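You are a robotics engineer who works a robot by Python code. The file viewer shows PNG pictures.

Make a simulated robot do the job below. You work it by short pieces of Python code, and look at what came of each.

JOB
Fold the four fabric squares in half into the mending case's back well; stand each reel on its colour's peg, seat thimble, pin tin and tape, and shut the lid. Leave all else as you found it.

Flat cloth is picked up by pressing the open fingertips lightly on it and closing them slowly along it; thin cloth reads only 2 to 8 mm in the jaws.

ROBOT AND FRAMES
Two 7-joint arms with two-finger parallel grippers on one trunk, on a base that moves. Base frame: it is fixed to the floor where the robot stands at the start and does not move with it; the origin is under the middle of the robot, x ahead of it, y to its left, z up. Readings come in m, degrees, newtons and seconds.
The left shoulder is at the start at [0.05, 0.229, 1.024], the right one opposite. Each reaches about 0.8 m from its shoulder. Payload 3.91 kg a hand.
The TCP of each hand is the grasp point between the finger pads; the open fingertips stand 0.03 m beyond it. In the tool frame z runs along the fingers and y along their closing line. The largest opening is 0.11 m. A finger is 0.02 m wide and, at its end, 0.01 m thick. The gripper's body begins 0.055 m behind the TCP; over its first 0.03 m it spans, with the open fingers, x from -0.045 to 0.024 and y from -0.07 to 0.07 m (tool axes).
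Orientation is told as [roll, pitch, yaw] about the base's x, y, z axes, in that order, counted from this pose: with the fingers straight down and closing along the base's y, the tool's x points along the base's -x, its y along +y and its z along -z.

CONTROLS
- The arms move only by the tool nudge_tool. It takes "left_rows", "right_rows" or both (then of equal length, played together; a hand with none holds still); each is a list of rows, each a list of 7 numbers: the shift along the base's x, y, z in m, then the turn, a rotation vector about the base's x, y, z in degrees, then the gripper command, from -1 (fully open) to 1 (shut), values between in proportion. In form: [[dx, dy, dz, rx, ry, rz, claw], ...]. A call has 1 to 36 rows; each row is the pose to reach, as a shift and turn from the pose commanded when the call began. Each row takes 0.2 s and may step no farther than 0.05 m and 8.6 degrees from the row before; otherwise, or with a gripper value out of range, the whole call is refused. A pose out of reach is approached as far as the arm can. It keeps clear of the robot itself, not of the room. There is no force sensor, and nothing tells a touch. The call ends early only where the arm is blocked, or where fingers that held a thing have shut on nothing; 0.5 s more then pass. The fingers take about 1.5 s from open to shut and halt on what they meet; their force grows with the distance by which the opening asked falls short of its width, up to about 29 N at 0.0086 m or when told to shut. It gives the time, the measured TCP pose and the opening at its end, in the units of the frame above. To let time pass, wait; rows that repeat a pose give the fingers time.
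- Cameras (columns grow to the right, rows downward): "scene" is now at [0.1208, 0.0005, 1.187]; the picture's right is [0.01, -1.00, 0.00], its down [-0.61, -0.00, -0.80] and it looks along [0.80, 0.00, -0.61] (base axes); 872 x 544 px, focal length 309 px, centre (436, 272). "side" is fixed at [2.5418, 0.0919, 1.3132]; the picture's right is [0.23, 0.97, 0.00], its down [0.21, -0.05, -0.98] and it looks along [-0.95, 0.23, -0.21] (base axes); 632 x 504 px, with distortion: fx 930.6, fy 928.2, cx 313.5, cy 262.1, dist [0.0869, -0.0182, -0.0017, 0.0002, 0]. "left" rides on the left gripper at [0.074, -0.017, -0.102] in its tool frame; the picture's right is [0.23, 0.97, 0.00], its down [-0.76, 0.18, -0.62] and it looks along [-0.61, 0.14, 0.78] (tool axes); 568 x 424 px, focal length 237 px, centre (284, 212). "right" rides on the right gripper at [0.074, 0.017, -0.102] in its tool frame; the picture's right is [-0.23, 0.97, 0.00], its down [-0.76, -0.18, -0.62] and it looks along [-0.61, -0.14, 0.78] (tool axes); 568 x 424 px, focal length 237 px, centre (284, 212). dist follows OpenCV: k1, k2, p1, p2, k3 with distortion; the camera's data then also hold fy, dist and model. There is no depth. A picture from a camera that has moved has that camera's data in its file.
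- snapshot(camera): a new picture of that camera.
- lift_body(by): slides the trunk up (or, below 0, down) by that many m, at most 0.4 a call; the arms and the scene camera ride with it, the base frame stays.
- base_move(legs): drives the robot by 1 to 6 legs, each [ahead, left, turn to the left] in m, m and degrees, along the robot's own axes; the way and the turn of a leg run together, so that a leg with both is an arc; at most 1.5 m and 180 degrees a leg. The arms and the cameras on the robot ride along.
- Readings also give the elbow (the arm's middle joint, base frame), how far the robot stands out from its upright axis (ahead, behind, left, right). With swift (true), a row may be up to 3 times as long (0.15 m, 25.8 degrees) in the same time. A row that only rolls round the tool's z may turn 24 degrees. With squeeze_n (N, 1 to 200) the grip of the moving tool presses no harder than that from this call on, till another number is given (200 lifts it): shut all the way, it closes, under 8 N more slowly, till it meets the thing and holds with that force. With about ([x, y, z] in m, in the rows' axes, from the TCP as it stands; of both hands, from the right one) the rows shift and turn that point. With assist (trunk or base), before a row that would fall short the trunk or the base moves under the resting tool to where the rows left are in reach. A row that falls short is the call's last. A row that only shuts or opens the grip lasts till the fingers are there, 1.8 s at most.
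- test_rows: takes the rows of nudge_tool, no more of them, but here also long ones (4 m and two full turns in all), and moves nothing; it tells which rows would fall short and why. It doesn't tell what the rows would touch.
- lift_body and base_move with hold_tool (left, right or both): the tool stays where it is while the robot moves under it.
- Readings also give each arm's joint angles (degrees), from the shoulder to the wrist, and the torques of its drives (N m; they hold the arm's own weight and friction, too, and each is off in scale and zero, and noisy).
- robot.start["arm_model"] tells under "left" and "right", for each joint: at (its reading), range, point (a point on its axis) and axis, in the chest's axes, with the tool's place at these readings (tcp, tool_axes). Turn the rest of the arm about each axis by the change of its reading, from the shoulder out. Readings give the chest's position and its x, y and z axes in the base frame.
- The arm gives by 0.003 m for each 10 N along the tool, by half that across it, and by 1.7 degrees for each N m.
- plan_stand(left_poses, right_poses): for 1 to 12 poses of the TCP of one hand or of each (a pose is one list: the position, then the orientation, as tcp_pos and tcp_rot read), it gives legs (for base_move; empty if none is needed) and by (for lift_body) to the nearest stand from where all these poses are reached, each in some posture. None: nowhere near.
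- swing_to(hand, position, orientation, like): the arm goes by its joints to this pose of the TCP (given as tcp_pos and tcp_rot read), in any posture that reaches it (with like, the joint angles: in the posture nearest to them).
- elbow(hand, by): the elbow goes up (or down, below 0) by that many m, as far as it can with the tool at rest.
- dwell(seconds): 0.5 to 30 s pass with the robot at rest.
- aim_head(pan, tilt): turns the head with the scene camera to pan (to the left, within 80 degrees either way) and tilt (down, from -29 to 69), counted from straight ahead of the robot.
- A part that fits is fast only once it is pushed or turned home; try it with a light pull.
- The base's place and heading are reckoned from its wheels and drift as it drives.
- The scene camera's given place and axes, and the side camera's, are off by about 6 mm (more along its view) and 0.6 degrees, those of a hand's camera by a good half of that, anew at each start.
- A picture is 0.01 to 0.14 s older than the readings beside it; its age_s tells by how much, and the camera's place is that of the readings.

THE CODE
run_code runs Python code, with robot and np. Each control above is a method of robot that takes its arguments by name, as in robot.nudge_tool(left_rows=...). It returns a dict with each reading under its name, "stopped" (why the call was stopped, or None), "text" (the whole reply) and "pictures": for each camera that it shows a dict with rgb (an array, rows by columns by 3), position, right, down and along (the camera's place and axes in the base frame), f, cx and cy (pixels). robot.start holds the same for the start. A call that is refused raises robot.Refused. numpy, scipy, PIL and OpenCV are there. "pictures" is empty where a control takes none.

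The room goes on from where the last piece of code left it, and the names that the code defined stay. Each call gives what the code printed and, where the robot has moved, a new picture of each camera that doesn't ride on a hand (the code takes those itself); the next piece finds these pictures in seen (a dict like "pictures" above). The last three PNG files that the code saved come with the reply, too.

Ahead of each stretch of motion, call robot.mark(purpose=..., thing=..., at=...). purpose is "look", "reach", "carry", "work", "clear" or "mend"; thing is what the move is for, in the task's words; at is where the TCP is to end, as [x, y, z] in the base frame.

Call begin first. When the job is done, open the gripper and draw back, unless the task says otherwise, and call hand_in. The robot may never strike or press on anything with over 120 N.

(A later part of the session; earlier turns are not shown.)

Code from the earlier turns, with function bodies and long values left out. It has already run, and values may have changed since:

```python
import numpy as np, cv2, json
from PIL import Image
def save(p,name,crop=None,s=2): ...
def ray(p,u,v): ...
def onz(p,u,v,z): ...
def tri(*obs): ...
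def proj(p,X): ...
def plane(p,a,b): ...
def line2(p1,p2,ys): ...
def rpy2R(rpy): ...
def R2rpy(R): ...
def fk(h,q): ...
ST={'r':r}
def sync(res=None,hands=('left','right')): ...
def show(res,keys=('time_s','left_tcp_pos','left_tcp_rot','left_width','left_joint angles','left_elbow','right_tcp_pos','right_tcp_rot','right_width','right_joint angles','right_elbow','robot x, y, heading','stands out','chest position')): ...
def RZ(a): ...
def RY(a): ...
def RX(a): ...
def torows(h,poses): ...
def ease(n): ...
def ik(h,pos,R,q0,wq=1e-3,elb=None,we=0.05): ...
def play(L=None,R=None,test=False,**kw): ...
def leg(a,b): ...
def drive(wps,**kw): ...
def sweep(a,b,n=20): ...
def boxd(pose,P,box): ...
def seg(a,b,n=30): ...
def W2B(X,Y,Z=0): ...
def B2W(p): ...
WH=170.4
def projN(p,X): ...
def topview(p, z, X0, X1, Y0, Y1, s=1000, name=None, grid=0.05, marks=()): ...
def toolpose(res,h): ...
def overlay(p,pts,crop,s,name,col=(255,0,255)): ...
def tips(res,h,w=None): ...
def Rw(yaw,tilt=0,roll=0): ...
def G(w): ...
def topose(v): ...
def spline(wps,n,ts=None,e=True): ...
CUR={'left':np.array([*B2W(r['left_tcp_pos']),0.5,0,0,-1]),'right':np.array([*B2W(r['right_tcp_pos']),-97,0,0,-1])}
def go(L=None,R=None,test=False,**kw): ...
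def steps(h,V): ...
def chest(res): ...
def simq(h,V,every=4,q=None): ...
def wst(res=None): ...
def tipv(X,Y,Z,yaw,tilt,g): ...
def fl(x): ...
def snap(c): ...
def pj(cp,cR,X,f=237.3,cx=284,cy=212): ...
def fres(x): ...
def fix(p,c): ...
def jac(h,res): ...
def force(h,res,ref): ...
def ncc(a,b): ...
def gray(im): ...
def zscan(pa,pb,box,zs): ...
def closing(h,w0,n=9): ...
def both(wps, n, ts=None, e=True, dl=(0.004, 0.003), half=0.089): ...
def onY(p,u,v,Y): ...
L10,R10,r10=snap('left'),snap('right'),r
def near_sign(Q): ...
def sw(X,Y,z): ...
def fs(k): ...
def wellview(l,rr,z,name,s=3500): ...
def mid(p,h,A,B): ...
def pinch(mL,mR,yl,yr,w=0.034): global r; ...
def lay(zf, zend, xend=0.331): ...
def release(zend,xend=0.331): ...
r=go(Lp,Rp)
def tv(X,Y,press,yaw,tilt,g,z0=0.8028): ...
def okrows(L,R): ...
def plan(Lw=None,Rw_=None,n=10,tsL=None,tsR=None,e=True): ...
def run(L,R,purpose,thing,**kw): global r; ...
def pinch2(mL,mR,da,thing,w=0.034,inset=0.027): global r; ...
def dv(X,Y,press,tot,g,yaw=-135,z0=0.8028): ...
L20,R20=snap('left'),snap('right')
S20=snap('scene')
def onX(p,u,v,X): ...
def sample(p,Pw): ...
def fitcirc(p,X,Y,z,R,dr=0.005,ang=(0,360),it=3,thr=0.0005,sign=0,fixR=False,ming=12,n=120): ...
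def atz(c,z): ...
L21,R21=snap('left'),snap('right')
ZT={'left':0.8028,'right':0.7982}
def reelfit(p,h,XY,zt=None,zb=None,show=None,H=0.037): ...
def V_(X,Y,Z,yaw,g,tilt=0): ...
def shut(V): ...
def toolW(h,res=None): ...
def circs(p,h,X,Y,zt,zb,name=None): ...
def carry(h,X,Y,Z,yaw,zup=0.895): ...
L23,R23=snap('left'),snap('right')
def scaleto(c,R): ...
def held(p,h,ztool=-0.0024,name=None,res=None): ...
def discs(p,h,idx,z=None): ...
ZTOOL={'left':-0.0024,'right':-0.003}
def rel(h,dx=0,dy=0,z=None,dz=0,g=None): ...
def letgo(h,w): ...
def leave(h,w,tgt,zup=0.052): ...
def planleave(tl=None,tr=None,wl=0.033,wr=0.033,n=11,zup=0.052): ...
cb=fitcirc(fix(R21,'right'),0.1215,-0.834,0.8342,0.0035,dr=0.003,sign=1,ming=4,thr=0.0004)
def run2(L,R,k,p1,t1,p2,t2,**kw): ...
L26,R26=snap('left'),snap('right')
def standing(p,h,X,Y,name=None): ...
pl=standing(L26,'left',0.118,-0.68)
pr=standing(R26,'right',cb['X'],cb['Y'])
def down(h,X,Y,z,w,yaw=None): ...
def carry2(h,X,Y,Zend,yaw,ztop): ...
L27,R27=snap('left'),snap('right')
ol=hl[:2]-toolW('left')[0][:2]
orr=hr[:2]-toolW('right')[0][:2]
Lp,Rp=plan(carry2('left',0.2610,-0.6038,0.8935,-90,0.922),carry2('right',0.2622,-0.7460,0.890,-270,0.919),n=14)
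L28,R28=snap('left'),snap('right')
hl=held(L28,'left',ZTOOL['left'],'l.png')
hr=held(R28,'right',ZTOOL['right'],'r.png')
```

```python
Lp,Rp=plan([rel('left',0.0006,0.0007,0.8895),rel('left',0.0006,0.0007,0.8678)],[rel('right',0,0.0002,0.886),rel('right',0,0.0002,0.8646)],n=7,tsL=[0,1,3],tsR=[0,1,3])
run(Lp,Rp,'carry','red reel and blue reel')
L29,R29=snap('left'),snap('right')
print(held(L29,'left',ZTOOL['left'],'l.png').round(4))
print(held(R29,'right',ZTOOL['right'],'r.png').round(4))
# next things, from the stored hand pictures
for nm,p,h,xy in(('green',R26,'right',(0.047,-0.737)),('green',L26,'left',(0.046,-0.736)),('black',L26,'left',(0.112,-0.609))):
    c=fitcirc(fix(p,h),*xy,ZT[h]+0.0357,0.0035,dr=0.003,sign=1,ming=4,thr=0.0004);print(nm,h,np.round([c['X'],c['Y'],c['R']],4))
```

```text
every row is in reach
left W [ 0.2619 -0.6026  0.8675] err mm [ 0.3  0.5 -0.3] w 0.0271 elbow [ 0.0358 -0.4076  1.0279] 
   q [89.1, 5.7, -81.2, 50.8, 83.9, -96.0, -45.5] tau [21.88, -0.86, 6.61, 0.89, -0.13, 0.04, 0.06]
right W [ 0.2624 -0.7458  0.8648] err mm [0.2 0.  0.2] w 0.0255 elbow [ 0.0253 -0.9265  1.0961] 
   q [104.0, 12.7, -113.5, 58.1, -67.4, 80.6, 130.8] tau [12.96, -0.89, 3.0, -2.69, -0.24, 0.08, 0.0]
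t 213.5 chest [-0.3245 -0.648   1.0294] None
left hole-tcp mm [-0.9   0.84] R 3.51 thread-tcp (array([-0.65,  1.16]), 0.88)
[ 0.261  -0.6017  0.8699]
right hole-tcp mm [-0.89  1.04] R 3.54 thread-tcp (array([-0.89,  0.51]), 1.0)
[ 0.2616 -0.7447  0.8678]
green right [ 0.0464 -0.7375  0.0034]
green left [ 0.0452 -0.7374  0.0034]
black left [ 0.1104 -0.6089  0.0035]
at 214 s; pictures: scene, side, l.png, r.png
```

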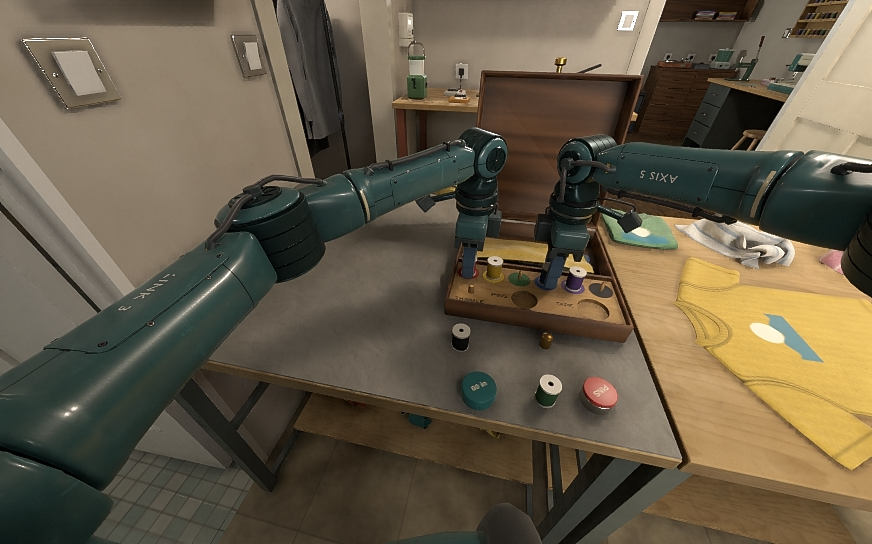

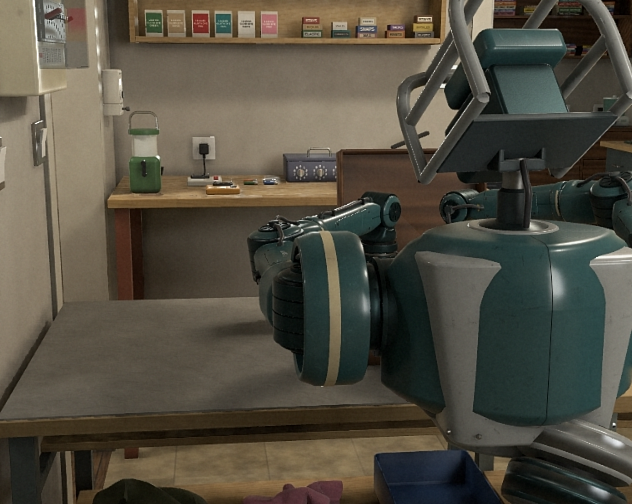

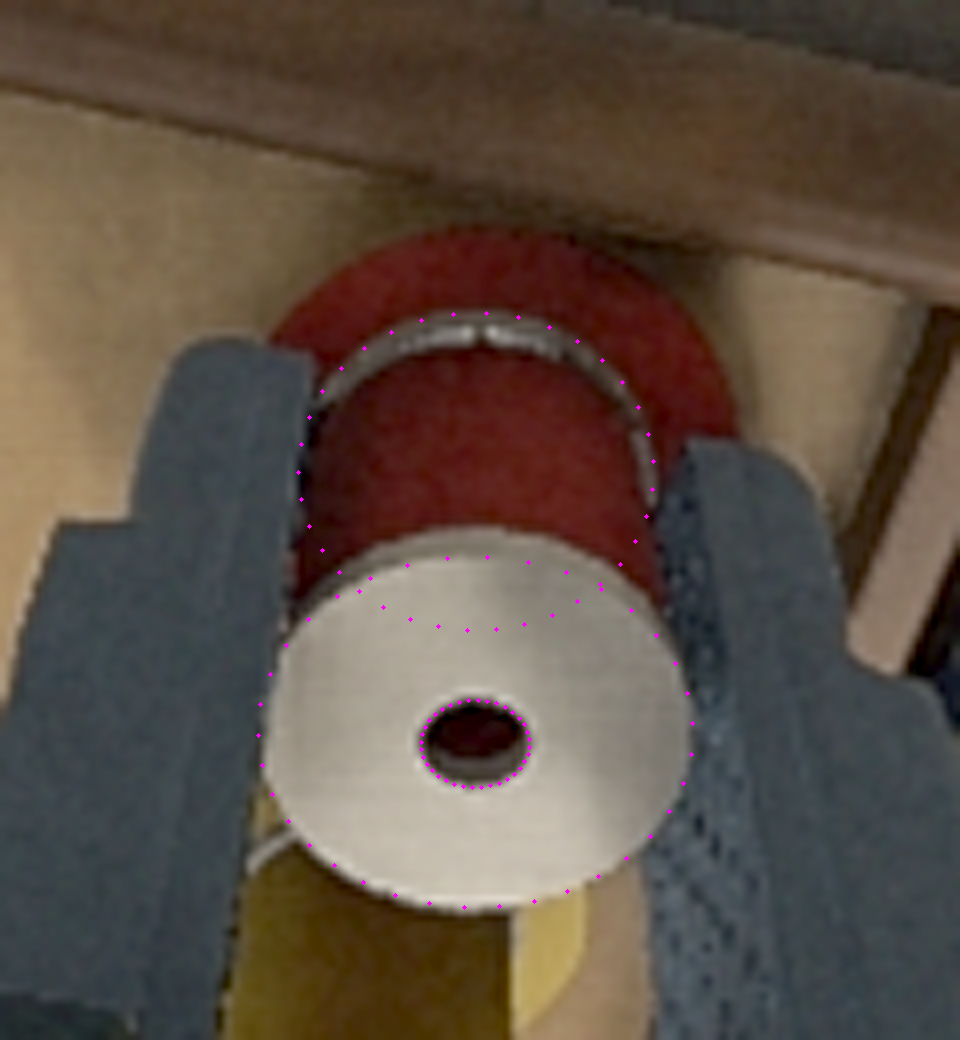

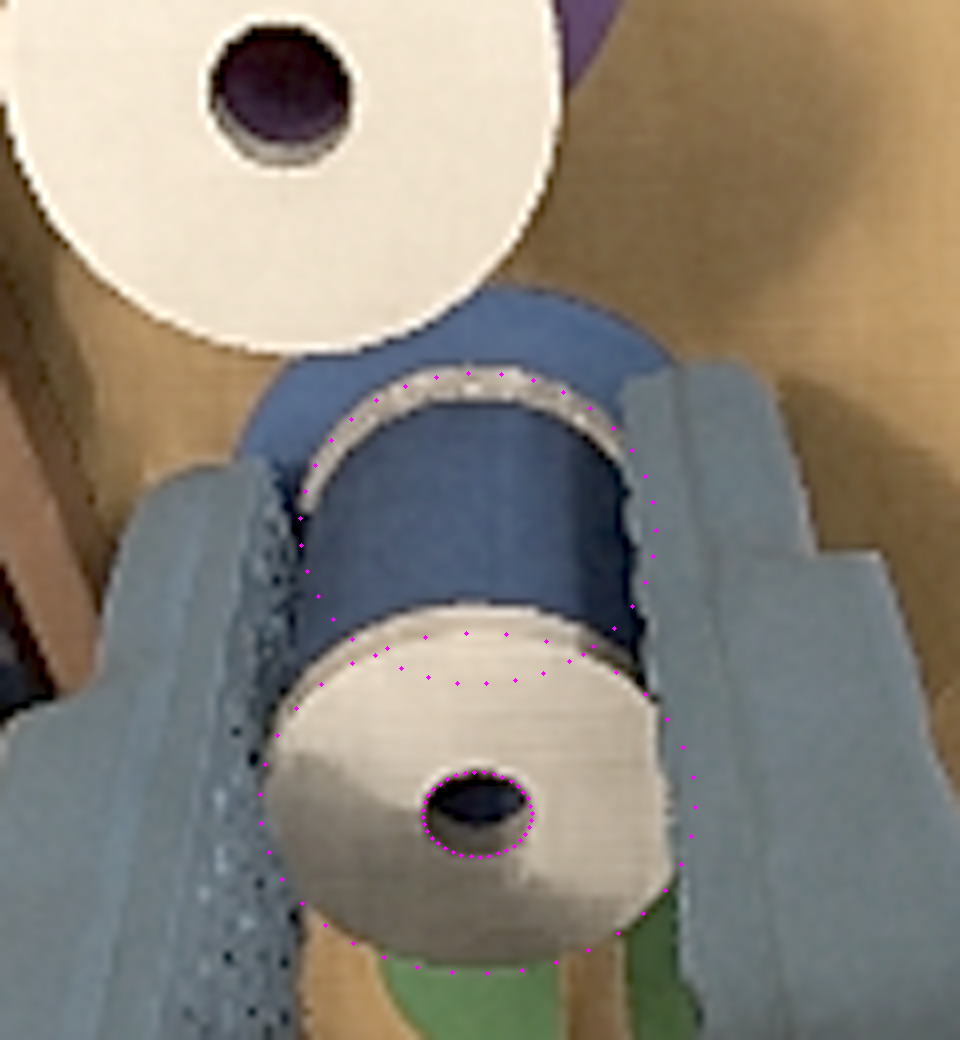

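```python
Lp,Rp=planleave(V_(0.16,-0.42,0.935,-90,G(0.05)),V_(0.047,-0.7375,0.893,-255,G(0.04)),wl=0.034,n=12)
simq('left',Lp,13);simq('right',Rp,13)
def run2(L,R,k,p1,t1,p2,t2,at2=None,**kw):
    global r
    t=go(L,R,test=True)
    if 'every row' not in t['text']: return False
    V=R if R is not None else L
    robot.mark(purpose=p1,thing=t1,at=fl(W2B(*V[k-1][:3])));r=go(None if L is None else L[:k],None if R is None else R[:k],**kw)
    if r['stopped']: wst();return False
    robot.mark(purpose=p2,thing=t2,at=fl(W2B(*V[-1][:3])));r=go(None if L is None else L[k:],None if R is None else R[k:]);wst()
    return r['stopped'] is None
run2(Lp,Rp,1,'clear','red reel and blue reel','reach','green reel')
R30=snap('right');pr=standing(R30,'right',0.0464,-0.7375);save(R30,'b.png',None,2)
```

```text
l 12 [  91.   45.  -75.   94.   92. -106.  -40.] 0.0 elbow [-0.0418 -0.2138  1.0402]
r 12 [ 119.   31. -111.  117.  -70.   75.  154.] 0.0 elbow [-0.0286 -1.0191  1.1563]
every row is in reach
left W [ 0.1608 -0.4196  0.9349] err mm [ 0.8  0.4 -0.1] w 0.0488 elbow [-0.0426 -0.2137  1.0451] 
   q [92.9, 44.8, -76.5, 93.7, 93.0, -105.5, -40.8] tau [17.33, -1.95, 8.31, -0.31, -0.14, -0.05, 0.05]
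right W [ 0.0472 -0.738   0.8935] err mm [ 0.2 -0.5  0.5] w 0.0385 elbow [-0.0314 -1.0181  1.1599] 
   q [120.1, 30.5, -112.4, 116.8, -69.4, 73.8, 153.6] tau [8.63, -1.04, 3.75, -2.92, -0.13, 0.1, -0.07]
t 217.0 chest [-0.3245 -0.6482  1.0285] None
right top [ 0.046  -0.736   0.0142] hole [ 0.0461 -0.7355  0.0035] cmd [ 0.047  -0.7375]
at 217 s; pictures: scene, side, b.png
```

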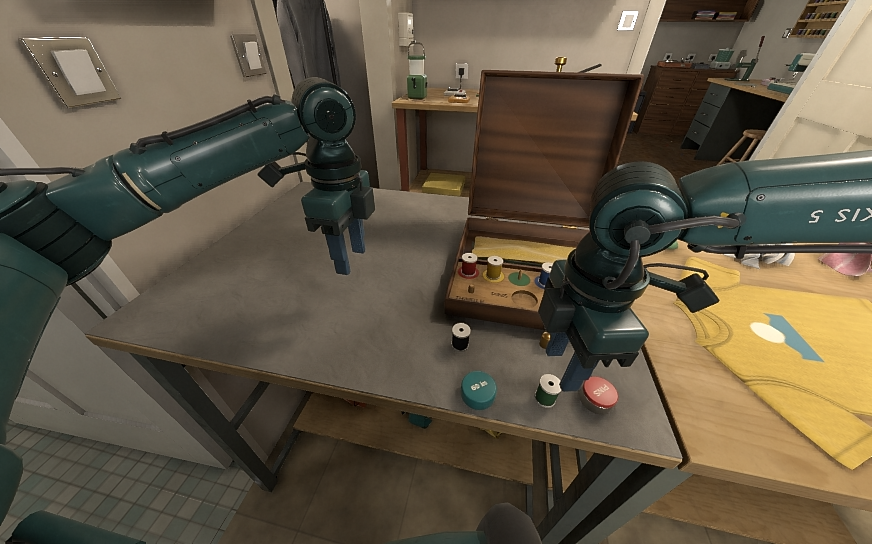

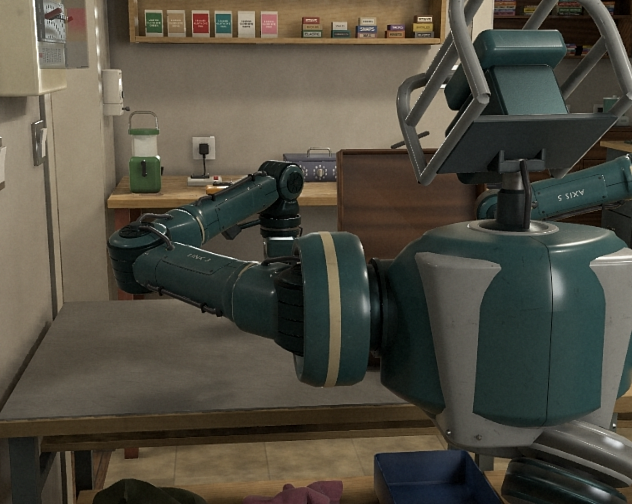

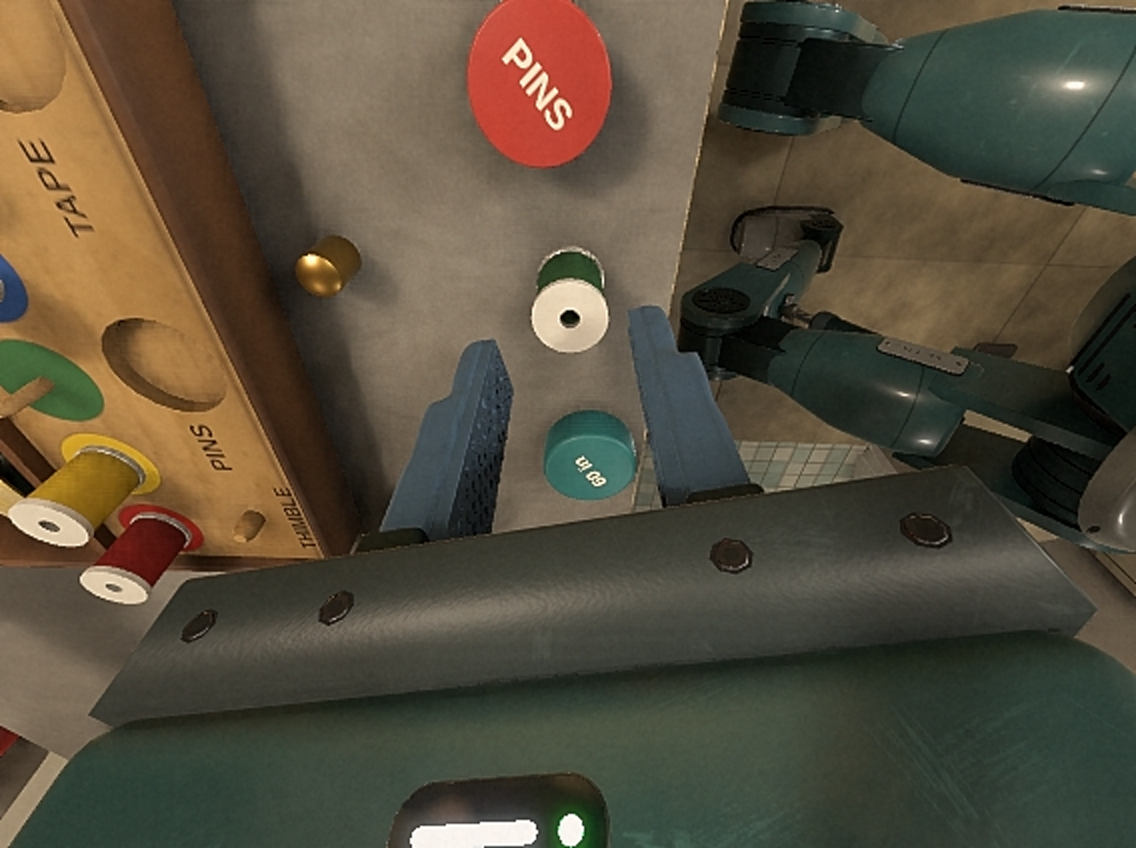

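```python
_,Rp=plan(None,down('right',pr[0]+0.0006,pr[1]+0.0007,ZT['right']+0.033,0.038),n=5)
ok=run(None,shut(Rp),'reach','green reel',squeeze_n=8)
R31=snap('right');hr=held(R31,'right',ZTOOL['right'],'a.png')
t,Q=toolW('right');o=Q.T@(hr-t);print(o)
if ok and 0.024<r['right_width']<0.029:
    ow=(RZ(-WH)@Rw(-270))@o
    _,Rp=plan(None,carry2('right',0.2617-ow[0],-0.6975-ow[1]+0.0003,0.890,-270,0.919),n=15)
    run(None,Rp,'carry','green reel')
    R32=snap('right');hr=held(R32,'right',ZTOOL['right'],'r.png');print(hr.round(4));dr_=discs(R32,'right',(2,3),0.8316)
```

```text
every row is in reach
left W [ 0.161  -0.4199  0.935 ] err mm [1.  0.1 0. ] w 0.0488 elbow [-0.0426 -0.2137  1.0451] 
   q [92.9, 44.7, -76.6, 93.6, 93.0, -105.5, -40.7] tau [17.32, -1.74, 8.51, -0.32, -0.11, -0.01, 0.08]
right W [ 0.0462 -0.7354  0.8317] err mm [-0.5 -0.7  0.5] w 0.0264 elbow [-0.0126 -1.0088  1.1321] 
   q [113.6, 28.5, -117.1, 117.7, -78.0, 67.6, 157.2] tau [9.39, -0.94, 3.7, -1.99, -0.21, 0.06, 0.01]
t 219.5 chest [-0.3245 -0.6482  1.0285] None
right hole-tcp mm [-0.98 -0.15] R 3.54 thread-tcp (array([-1.12, -0.69]), 0.99)
[-0.0001  0.001  -0.003 ]
every row is in reach
left W [ 0.16   -0.42    0.9349] err mm [-0.  -0.  -0.1] w 0.0488 elbow [-0.0426 -0.2137  1.0451] 
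   q [92.9, 44.8, -76.5, 93.8, 93.1, -105.5, -40.6] tau [16.52, -1.18, 8.56, 0.16, -0.08, 0.03, 0.08]
right W [ 0.2629 -0.6976  0.8902] err mm [ 0.3 -0.3  0.2] w 0.0264 elbow [ 0.0275 -0.8846  1.102 ] 
   q [105.1, 4.9, -111.9, 50.7, -65.2, 84.2, 131.7] tau [13.02, 0.39, 2.71, -3.2, -0.23, -0.04, -0.07]
t 223.0 chest [-0.3246 -0.6482  1.0281] None
right hole-tcp mm [-0.93 -0.08] R 3.58 thread-tcp (array([-1.02, -0.77]), 1.0)
[ 0.262  -0.6977  0.8932]
right disc 2 [ 0.2617 -0.697   0.0203] 0.57 scaled [ 0.2616 -0.6973  0.8322]
right disc 3 [ 0.2615 -0.7444  0.0204] 0.63 scaled [ 0.2614 -0.7446  0.8326]
at 223 s; pictures: scene, side, a.png, r.png
```

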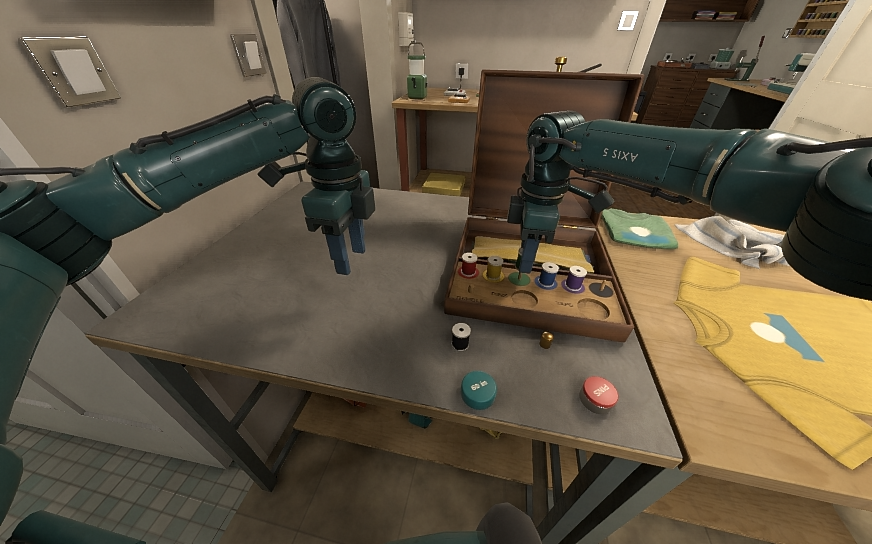

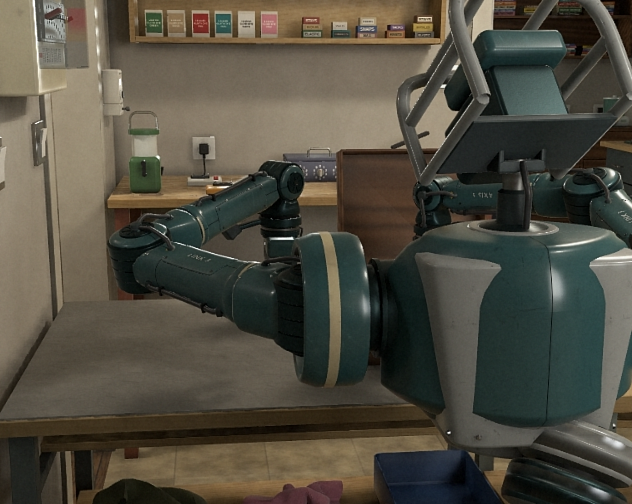

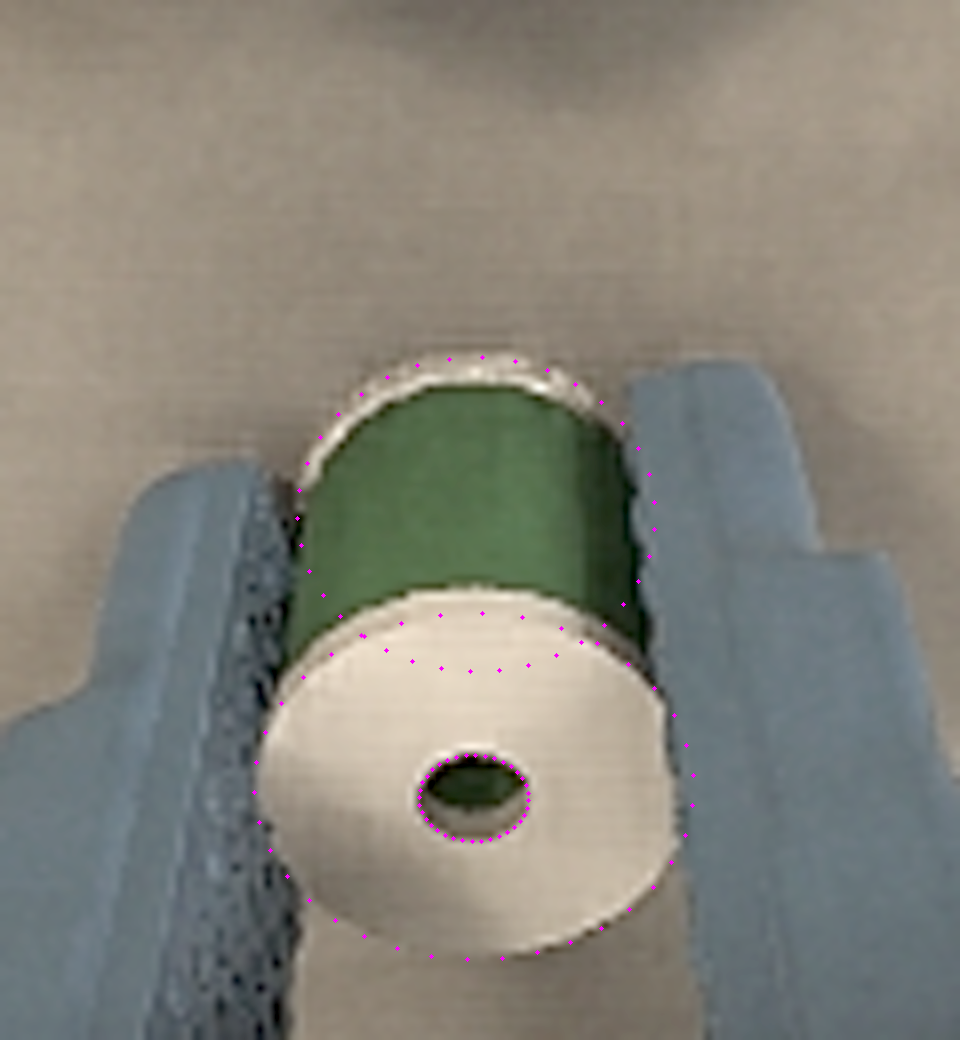

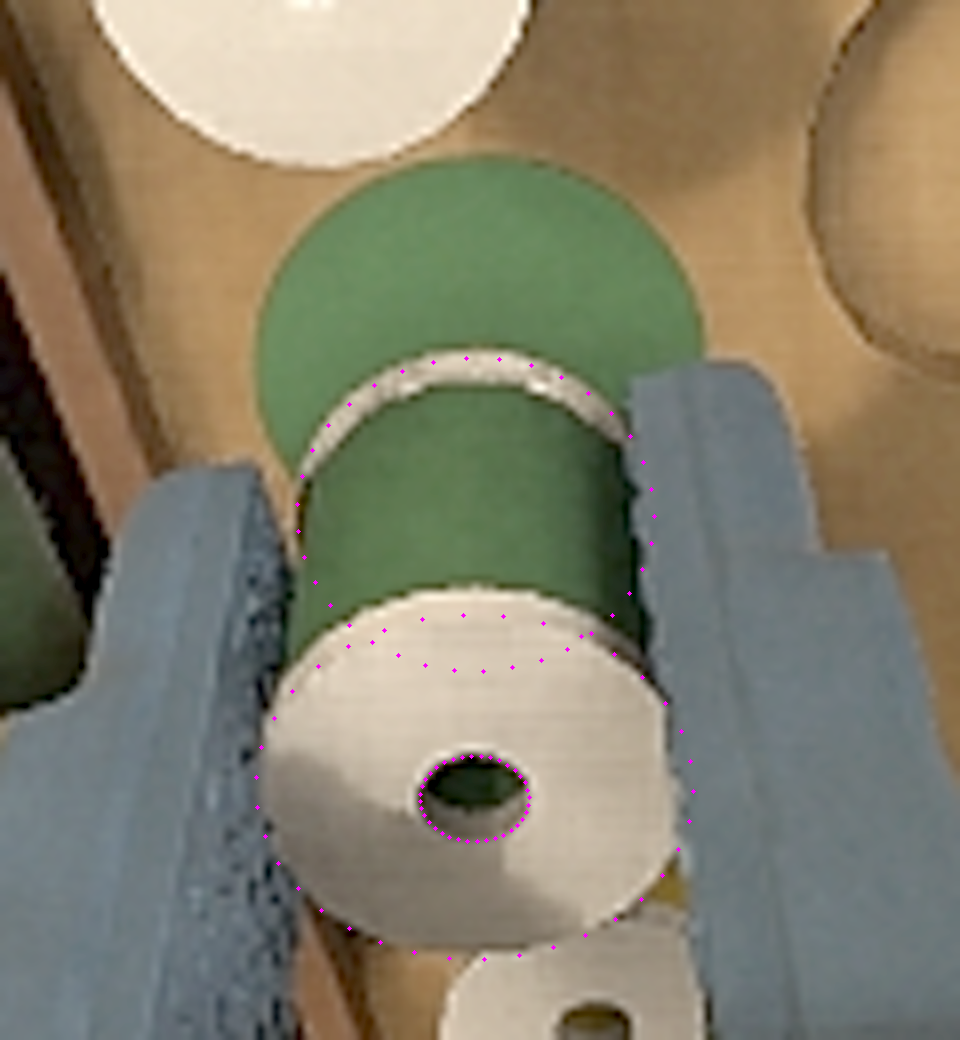

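```python
_,Rp=plan(None,[rel('right',-0.0003,0.0005,0.8865),rel('right',-0.0003,0.0005,0.865)],n=7,tsR=[0,1,3])
ok=run(None,Rp,'carry','green reel')
R33=snap('right');h2=held(R33,'right',ZTOOL['right'],'a.png');t,Q=toolW('right');o2=Q.T@(h2-t);print(o2-o)
if ok and np.abs(o2-o).max()<0.0008 and abs(t[2]-CUR['right'][2])<0.0012:
    _,Rp=planleave(None,V_(0.112,-0.6075,0.893,-262,G(0.04)),n=11)
    simq('right',Rp,13)
    run2(None,Rp,1,'clear','green reel','reach','black reel')
    R34=snap('right');pr=standing(R34,'right',0.112,-0.6075);save(R34,'b.png',None,2)
```

```text
every row is in reach
left W [ 0.16   -0.4201  0.9348] err mm [ 0.  -0.1 -0.2] w 0.0488 elbow [-0.0426 -0.2137  1.0451] 
   q [92.9, 44.8, -76.5, 93.8, 93.1, -105.5, -40.6] tau [17.23, -1.64, 8.43, -0.14, -0.13, 0.0, 0.06]
right W [ 0.2624 -0.6968  0.8654] err mm [ 0.  -0.   0.4] w 0.0264 elbow [ 0.0304 -0.8849  1.09  ] 
   q [103.0, 5.1, -112.7, 51.8, -66.3, 81.7, 132.4] tau [13.24, 0.04, 2.52, -2.93, -0.27, 0.1, 0.02]
t 224.6 chest [-0.3245 -0.6482  1.0281] None
right hole-tcp mm [-1.14  0.02] R 3.58 thread-tcp (array([-1.26, -0.43]), 1.0)
[0.0001 0.0002 0.    ]
r 11 [ 113.    5. -109.   86.  -65.   77.  156.] 0.0 elbow [ 0.0138 -0.8848  1.1449]
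every row is in reach
left W [ 0.16   -0.4202  0.9348] err mm [ 0.  -0.2 -0.2] w 0.0488 elbow [-0.0426 -0.2137  1.0451] 
   q [92.8, 44.8, -76.5, 93.8, 93.1, -105.5, -40.6] tau [17.26, -1.27, 8.39, 0.05, -0.14, 0.01, 0.03]
right W [ 0.1116 -0.6079  0.8935] err mm [-0.4 -0.4  0.5] w 0.0396 elbow [ 0.0119 -0.8842  1.1489] 
   q [114.1, 4.9, -109.8, 86.0, -64.0, 75.6, 155.7] tau [10.47, 0.91, 3.52, -3.5, -0.25, 0.1, -0.04]
t 227.8 chest [-0.3246 -0.6483  1.0285] None
right top [ 0.1126 -0.6086  0.0142] hole [ 0.1126 -0.608   0.0034] cmd [ 0.112  -0.6075]
at 228 s; pictures: scene, side, a.png, b.png
```

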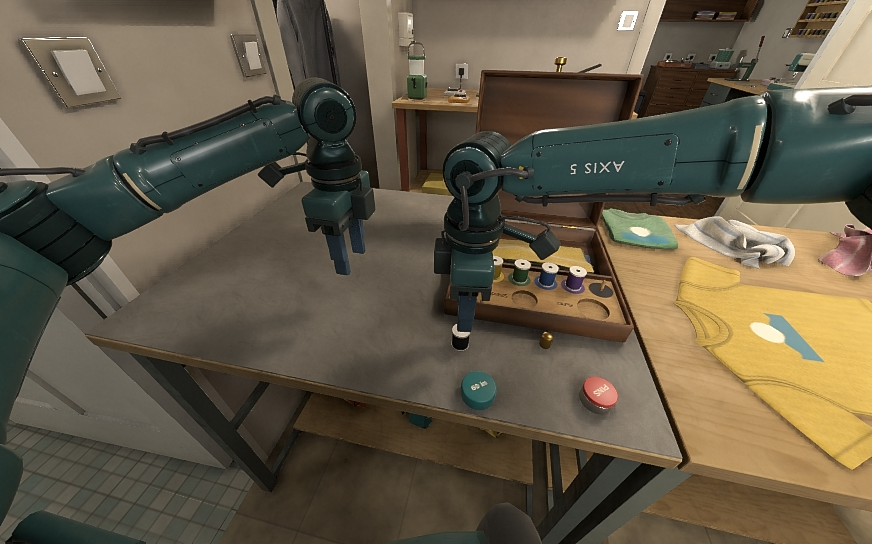

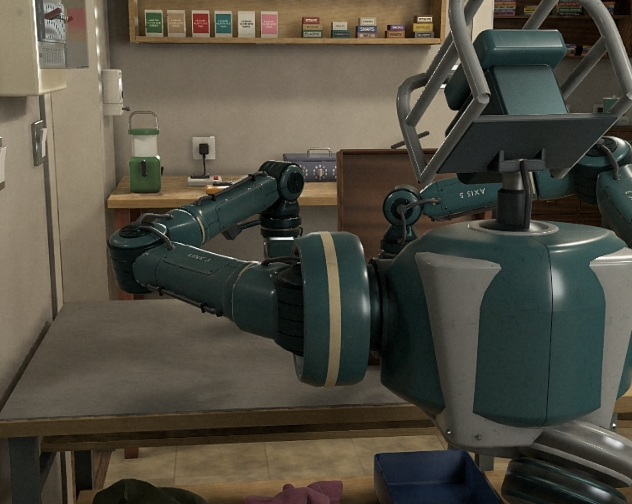

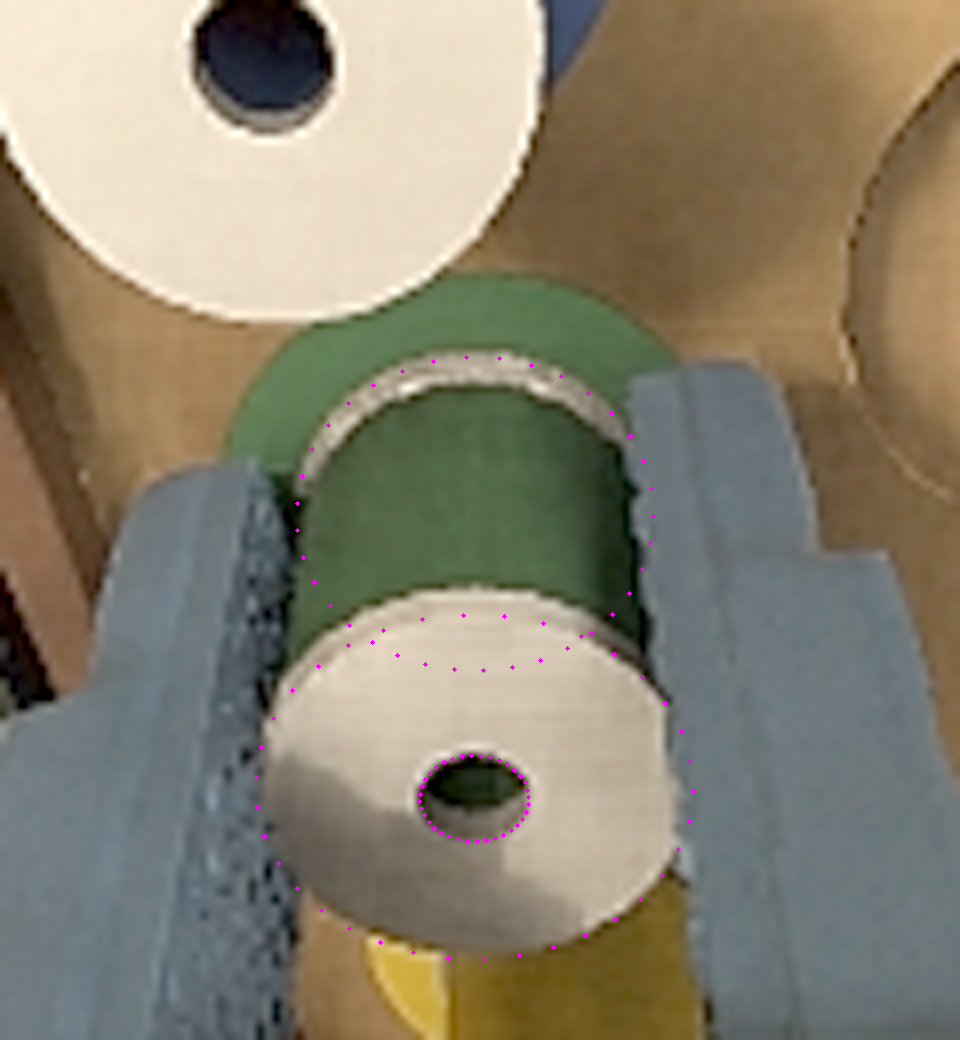

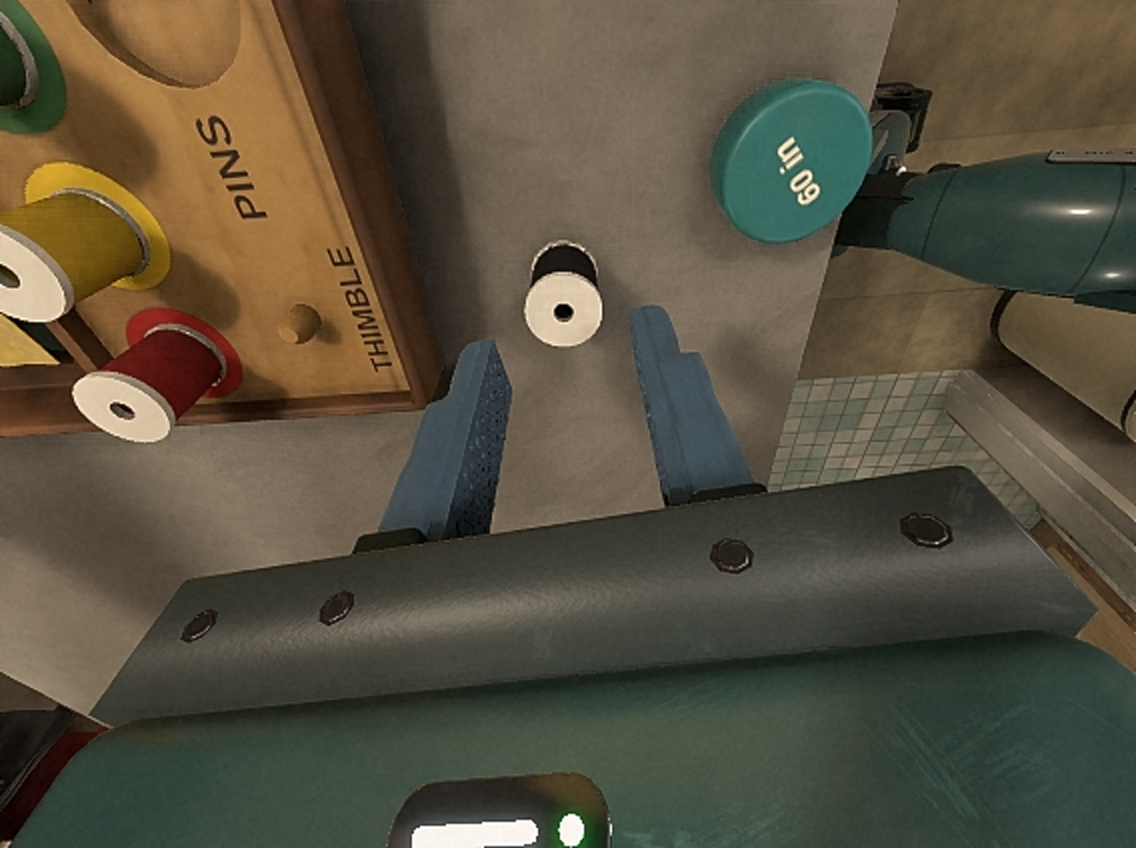

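```python
_,Rp=plan(None,down('right',pr[0]+0.001,pr[1]+0.0006,ZT['right']+0.033,0.038),n=5)
ok=run(None,shut(Rp),'reach','black reel',squeeze_n=8)
R35=snap('right');hr=held(R35,'right',ZTOOL['right'],'a.png')
t,Q=toolW('right');o=Q.T@(hr-t);print(o)
if ok and 0.024<r['right_width']<0.029:
    ow=(RZ(-WH)@Rw(-270))@o
    _,Rp=plan(None,carry2('right',0.2607-ow[0],-0.8403-ow[1]+0.0005,0.890,-270,0.921),n=16)
    run(None,Rp,'carry','black reel')
    R36=snap('right');hr=held(R36,'right',ZTOOL['right'],'r.png');print(hr.round(4));dr_=discs(R36,'right',(5,),0.8316)
```

```text
every row is in reach
left W [ 0.16   -0.4201  0.9348] err mm [ 0.  -0.1 -0.2] w 0.0488 elbow [-0.0426 -0.2137  1.0451] 
   q [92.8, 44.8, -76.5, 93.8, 93.1, -105.5, -40.6] tau [17.47, -1.59, 8.38, 0.04, -0.12, 0.01, 0.07]
right W [ 0.1134 -0.6079  0.8316] err mm [-0.2 -0.5  0.4] w 0.0262 elbow [ 0.0227 -0.877   1.12  ] 
   q [108.5, 3.5, -114.1, 86.5, -68.8, 69.6, 157.0] tau [10.79, 0.82, 3.79, -2.96, -0.18, 0.04, -0.03]
t 230.5 chest [-0.3246 -0.6482  1.0285] None
right hole-tcp mm [-1.21  0.1 ] R 3.53 thread-tcp (array([-1.16, -0.27]), 1.0)
[-0.0003  0.0012 -0.003 ]
every row is in reach
left W [ 0.1601 -0.4201  0.9348] err mm [ 0.1 -0.1 -0.2] w 0.0488 elbow [-0.0426 -0.2137  1.0451] 
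   q [92.8, 44.8, -76.5, 93.8, 93.1, -105.5, -40.6] tau [17.16, -1.64, 8.35, -0.21, -0.13, 0.04, 0.03]
right W [ 0.2621 -0.8409  0.8904] err mm [ 0.2 -0.8  0.4] w 0.026 elbow [ 0.0036 -0.99    1.109 ] 
   q [107.8, 24.9, -114.2, 63.1, -68.0, 83.4, 123.3] tau [12.6, -1.61, 3.52, -3.13, -0.22, -0.04, -0.02]
t 234.1 chest [-0.3245 -0.6482  1.0285] None
right hole-tcp mm [-0.92 -0.07] R 3.5 thread-tcp (array([-1.26, -0.72]), 0.97)
[ 0.2612 -0.8409  0.8934]
right disc 5 [ 0.2606 -0.8412  0.0203] 0.62 scaled [ 0.2607 -0.8412  0.8316]
at 234 s; pictures: scene, side, a.png, r.png
```

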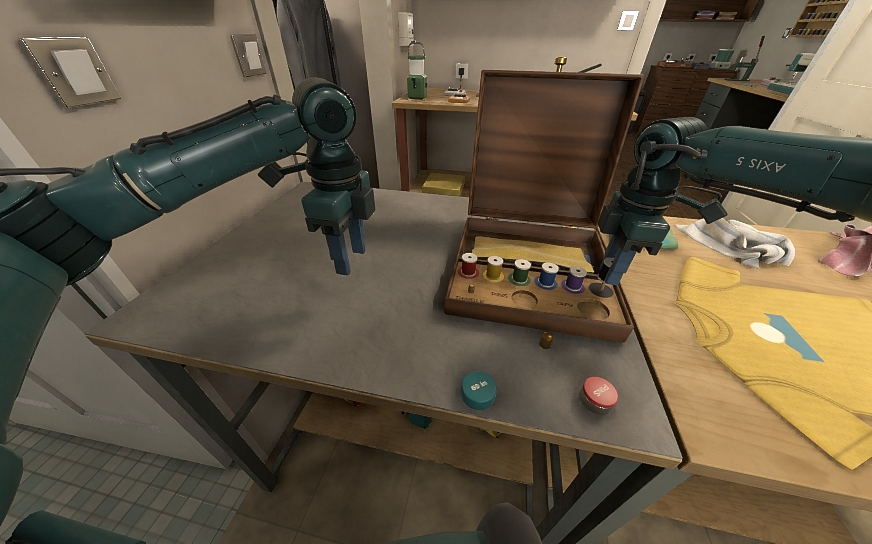

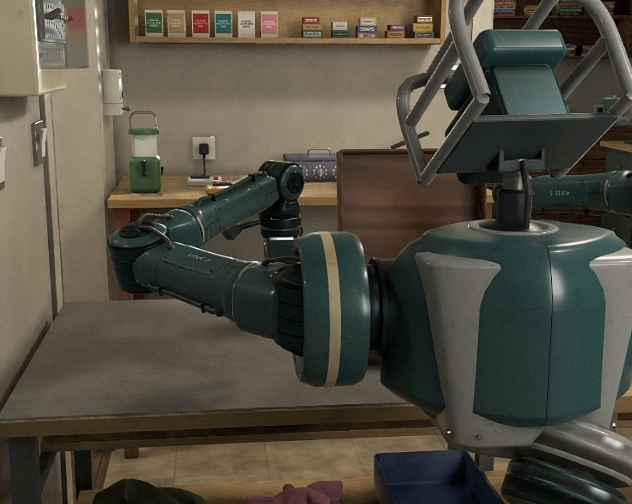

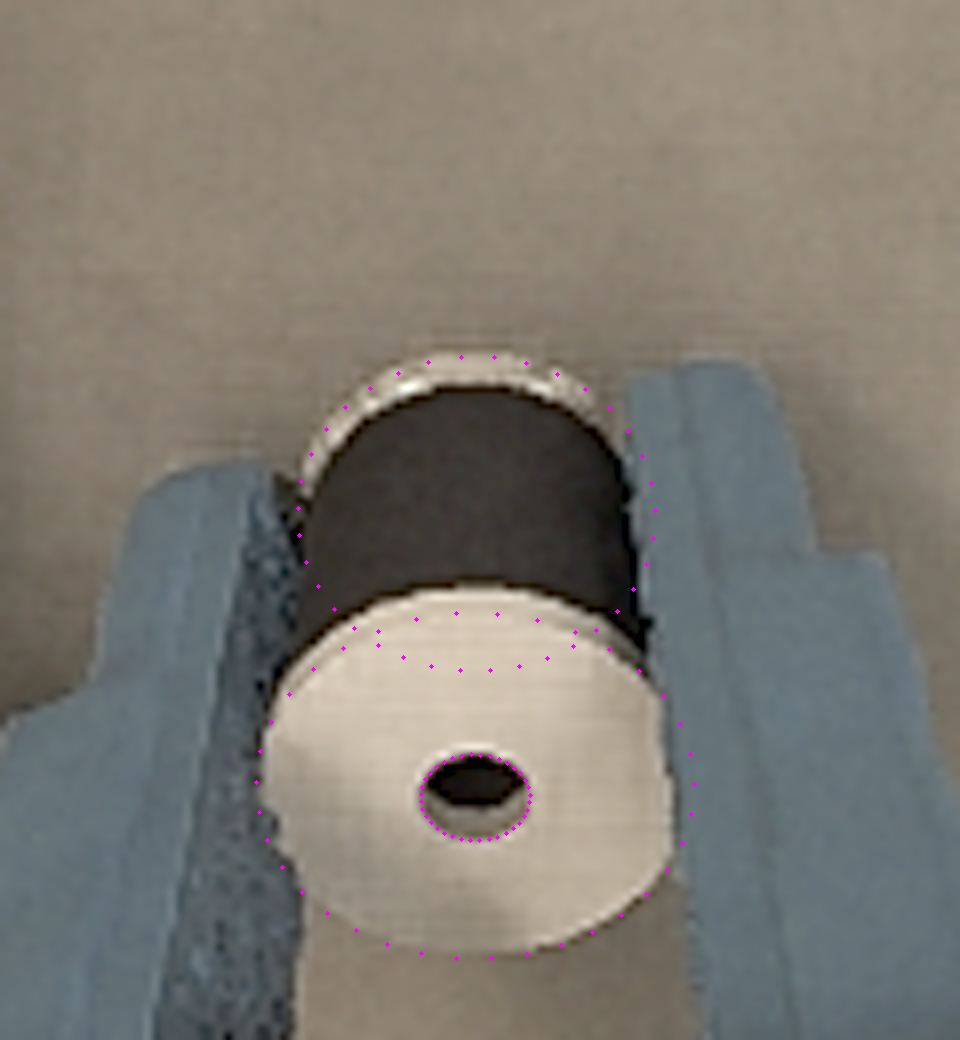

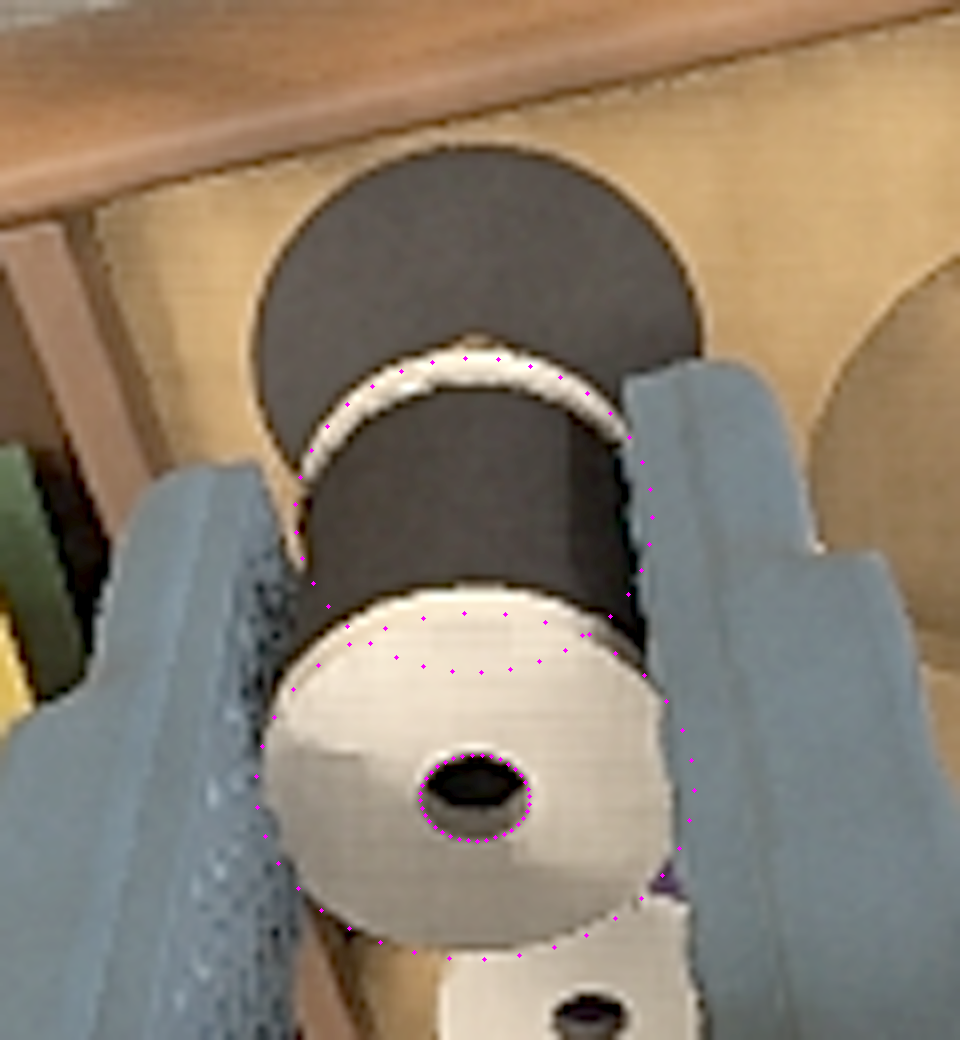

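```python
_,Rp=plan(None,[rel('right',-0.0004,-0.0003,0.8865),rel('right',-0.0004,-0.0003,0.8648)],n=7,tsR=[0,1,3])
ok=run(None,Rp,'carry','black reel')
R37=snap('right');h2=held(R37,'right',ZTOOL['right'],'a.png');t,Q=toolW('right');o2=Q.T@(h2-t);print(o2-o)
def multi(views,P3,pts=(),half=22,s=10,name='m.png'):
    ims=[]
    for p,h in views:
        pf=fix(p,h);dz={'left':0.004,'right':0,'scene':0.001}[h];off=np.array({'left':(-0.001,0,dz),'right':(0,0,0),'scene':(-0.002,0.0045,dz)}[h])
        u,v=proj(pf,W2B(*(np.array(P3)+off))).astype(int)
        im=cv2.getRectSubPix(np.ascontiguousarray(pf['rgb']),(2*half,2*half),(float(u)-.5,float(v)-.5))
        im=cv2.resize(im,None,fx=s,fy=s,interpolation=cv2.INTER_CUBIC);im=(255*(im/255.)**0.65).astype(np.uint8)
        for X in pts:
            a,b=proj(pf,W2B(*(np.array(X)+off)));cv2.circle(im,(int(round((a-u+half)*s)),int(round((b-v+half)*s))),1,(255,0,255),-1)
        ims.append(im)
    while len(ims)%3: ims.append(np.zeros_like(ims[0]))
    Image.fromarray(np.concatenate([np.concatenate(ims[i:i+3],1) for i in range(0,len(ims),3)],0)).save(name)
def ring(X,Y,z,R,n=24): return [(X+R*np.cos(t),Y+R*np.sin(t),z) for t in np.linspace(0,2*np.pi,n,endpoint=False)]
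X,e=tri((fix(R30,'right'),318/2,272/2),(fix(R26,'right'),568/2,466/2));print(B2W(X),e)
TH=B2W(X)
multi([(R30,'right'),(R26,'right'),(L26,'left'),(S20,'scene'),(R20,'right'),(L20,'left')],(TH[0],TH[1],0.81),ring(TH[0],TH[1],0.7985,0.009)+ring(TH[0],TH[1],0.817,0.008),name='b.png')
multi([(R34,'right'),(R30,'right'),(L26,'left'),(L23,'left'),(L21,'left'),(L10,'left')],(0.2065,-0.6155,0.838),ring(0.2065,-0.6155,0.8316,0.006)+ring(0.2065,-0.6155,0.845,0.003,12),name='c.png')
```

```text
every row is in reach
left W [ 0.16   -0.4201  0.9348] err mm [ 0.  -0.1 -0.2] w 0.0488 elbow [-0.0426 -0.2137  1.0451] 
   q [92.8, 44.8, -76.5, 93.8, 93.1, -105.5, -40.6] tau [17.4, -1.7, 8.47, -0.08, -0.11, 0.02, 0.04]
right W [ 0.2616 -0.8409  0.8645] err mm [ 0.1 -0.5 -0.3] w 0.026 elbow [ 0.006  -0.9918  1.0968] 
   q [105.5, 25.2, -114.9, 64.1, -69.2, 80.7, 123.9] tau [12.79, -0.94, 3.59, -2.52, -0.19, -0.01, 0.02]
t 235.9 chest [-0.3245 -0.6482  1.0285] None
right hole-tcp mm [-1.11  0.26] R 3.51 thread-tcp (array([-1.4, -0.2]), 0.98)
[ 0.     -0.0001  0.    ]
[ 0.1418 -0.7429  0.8156] [0.0007, 0.0007]
at 236 s; pictures: scene, side, a.png, b.png, c.png
```

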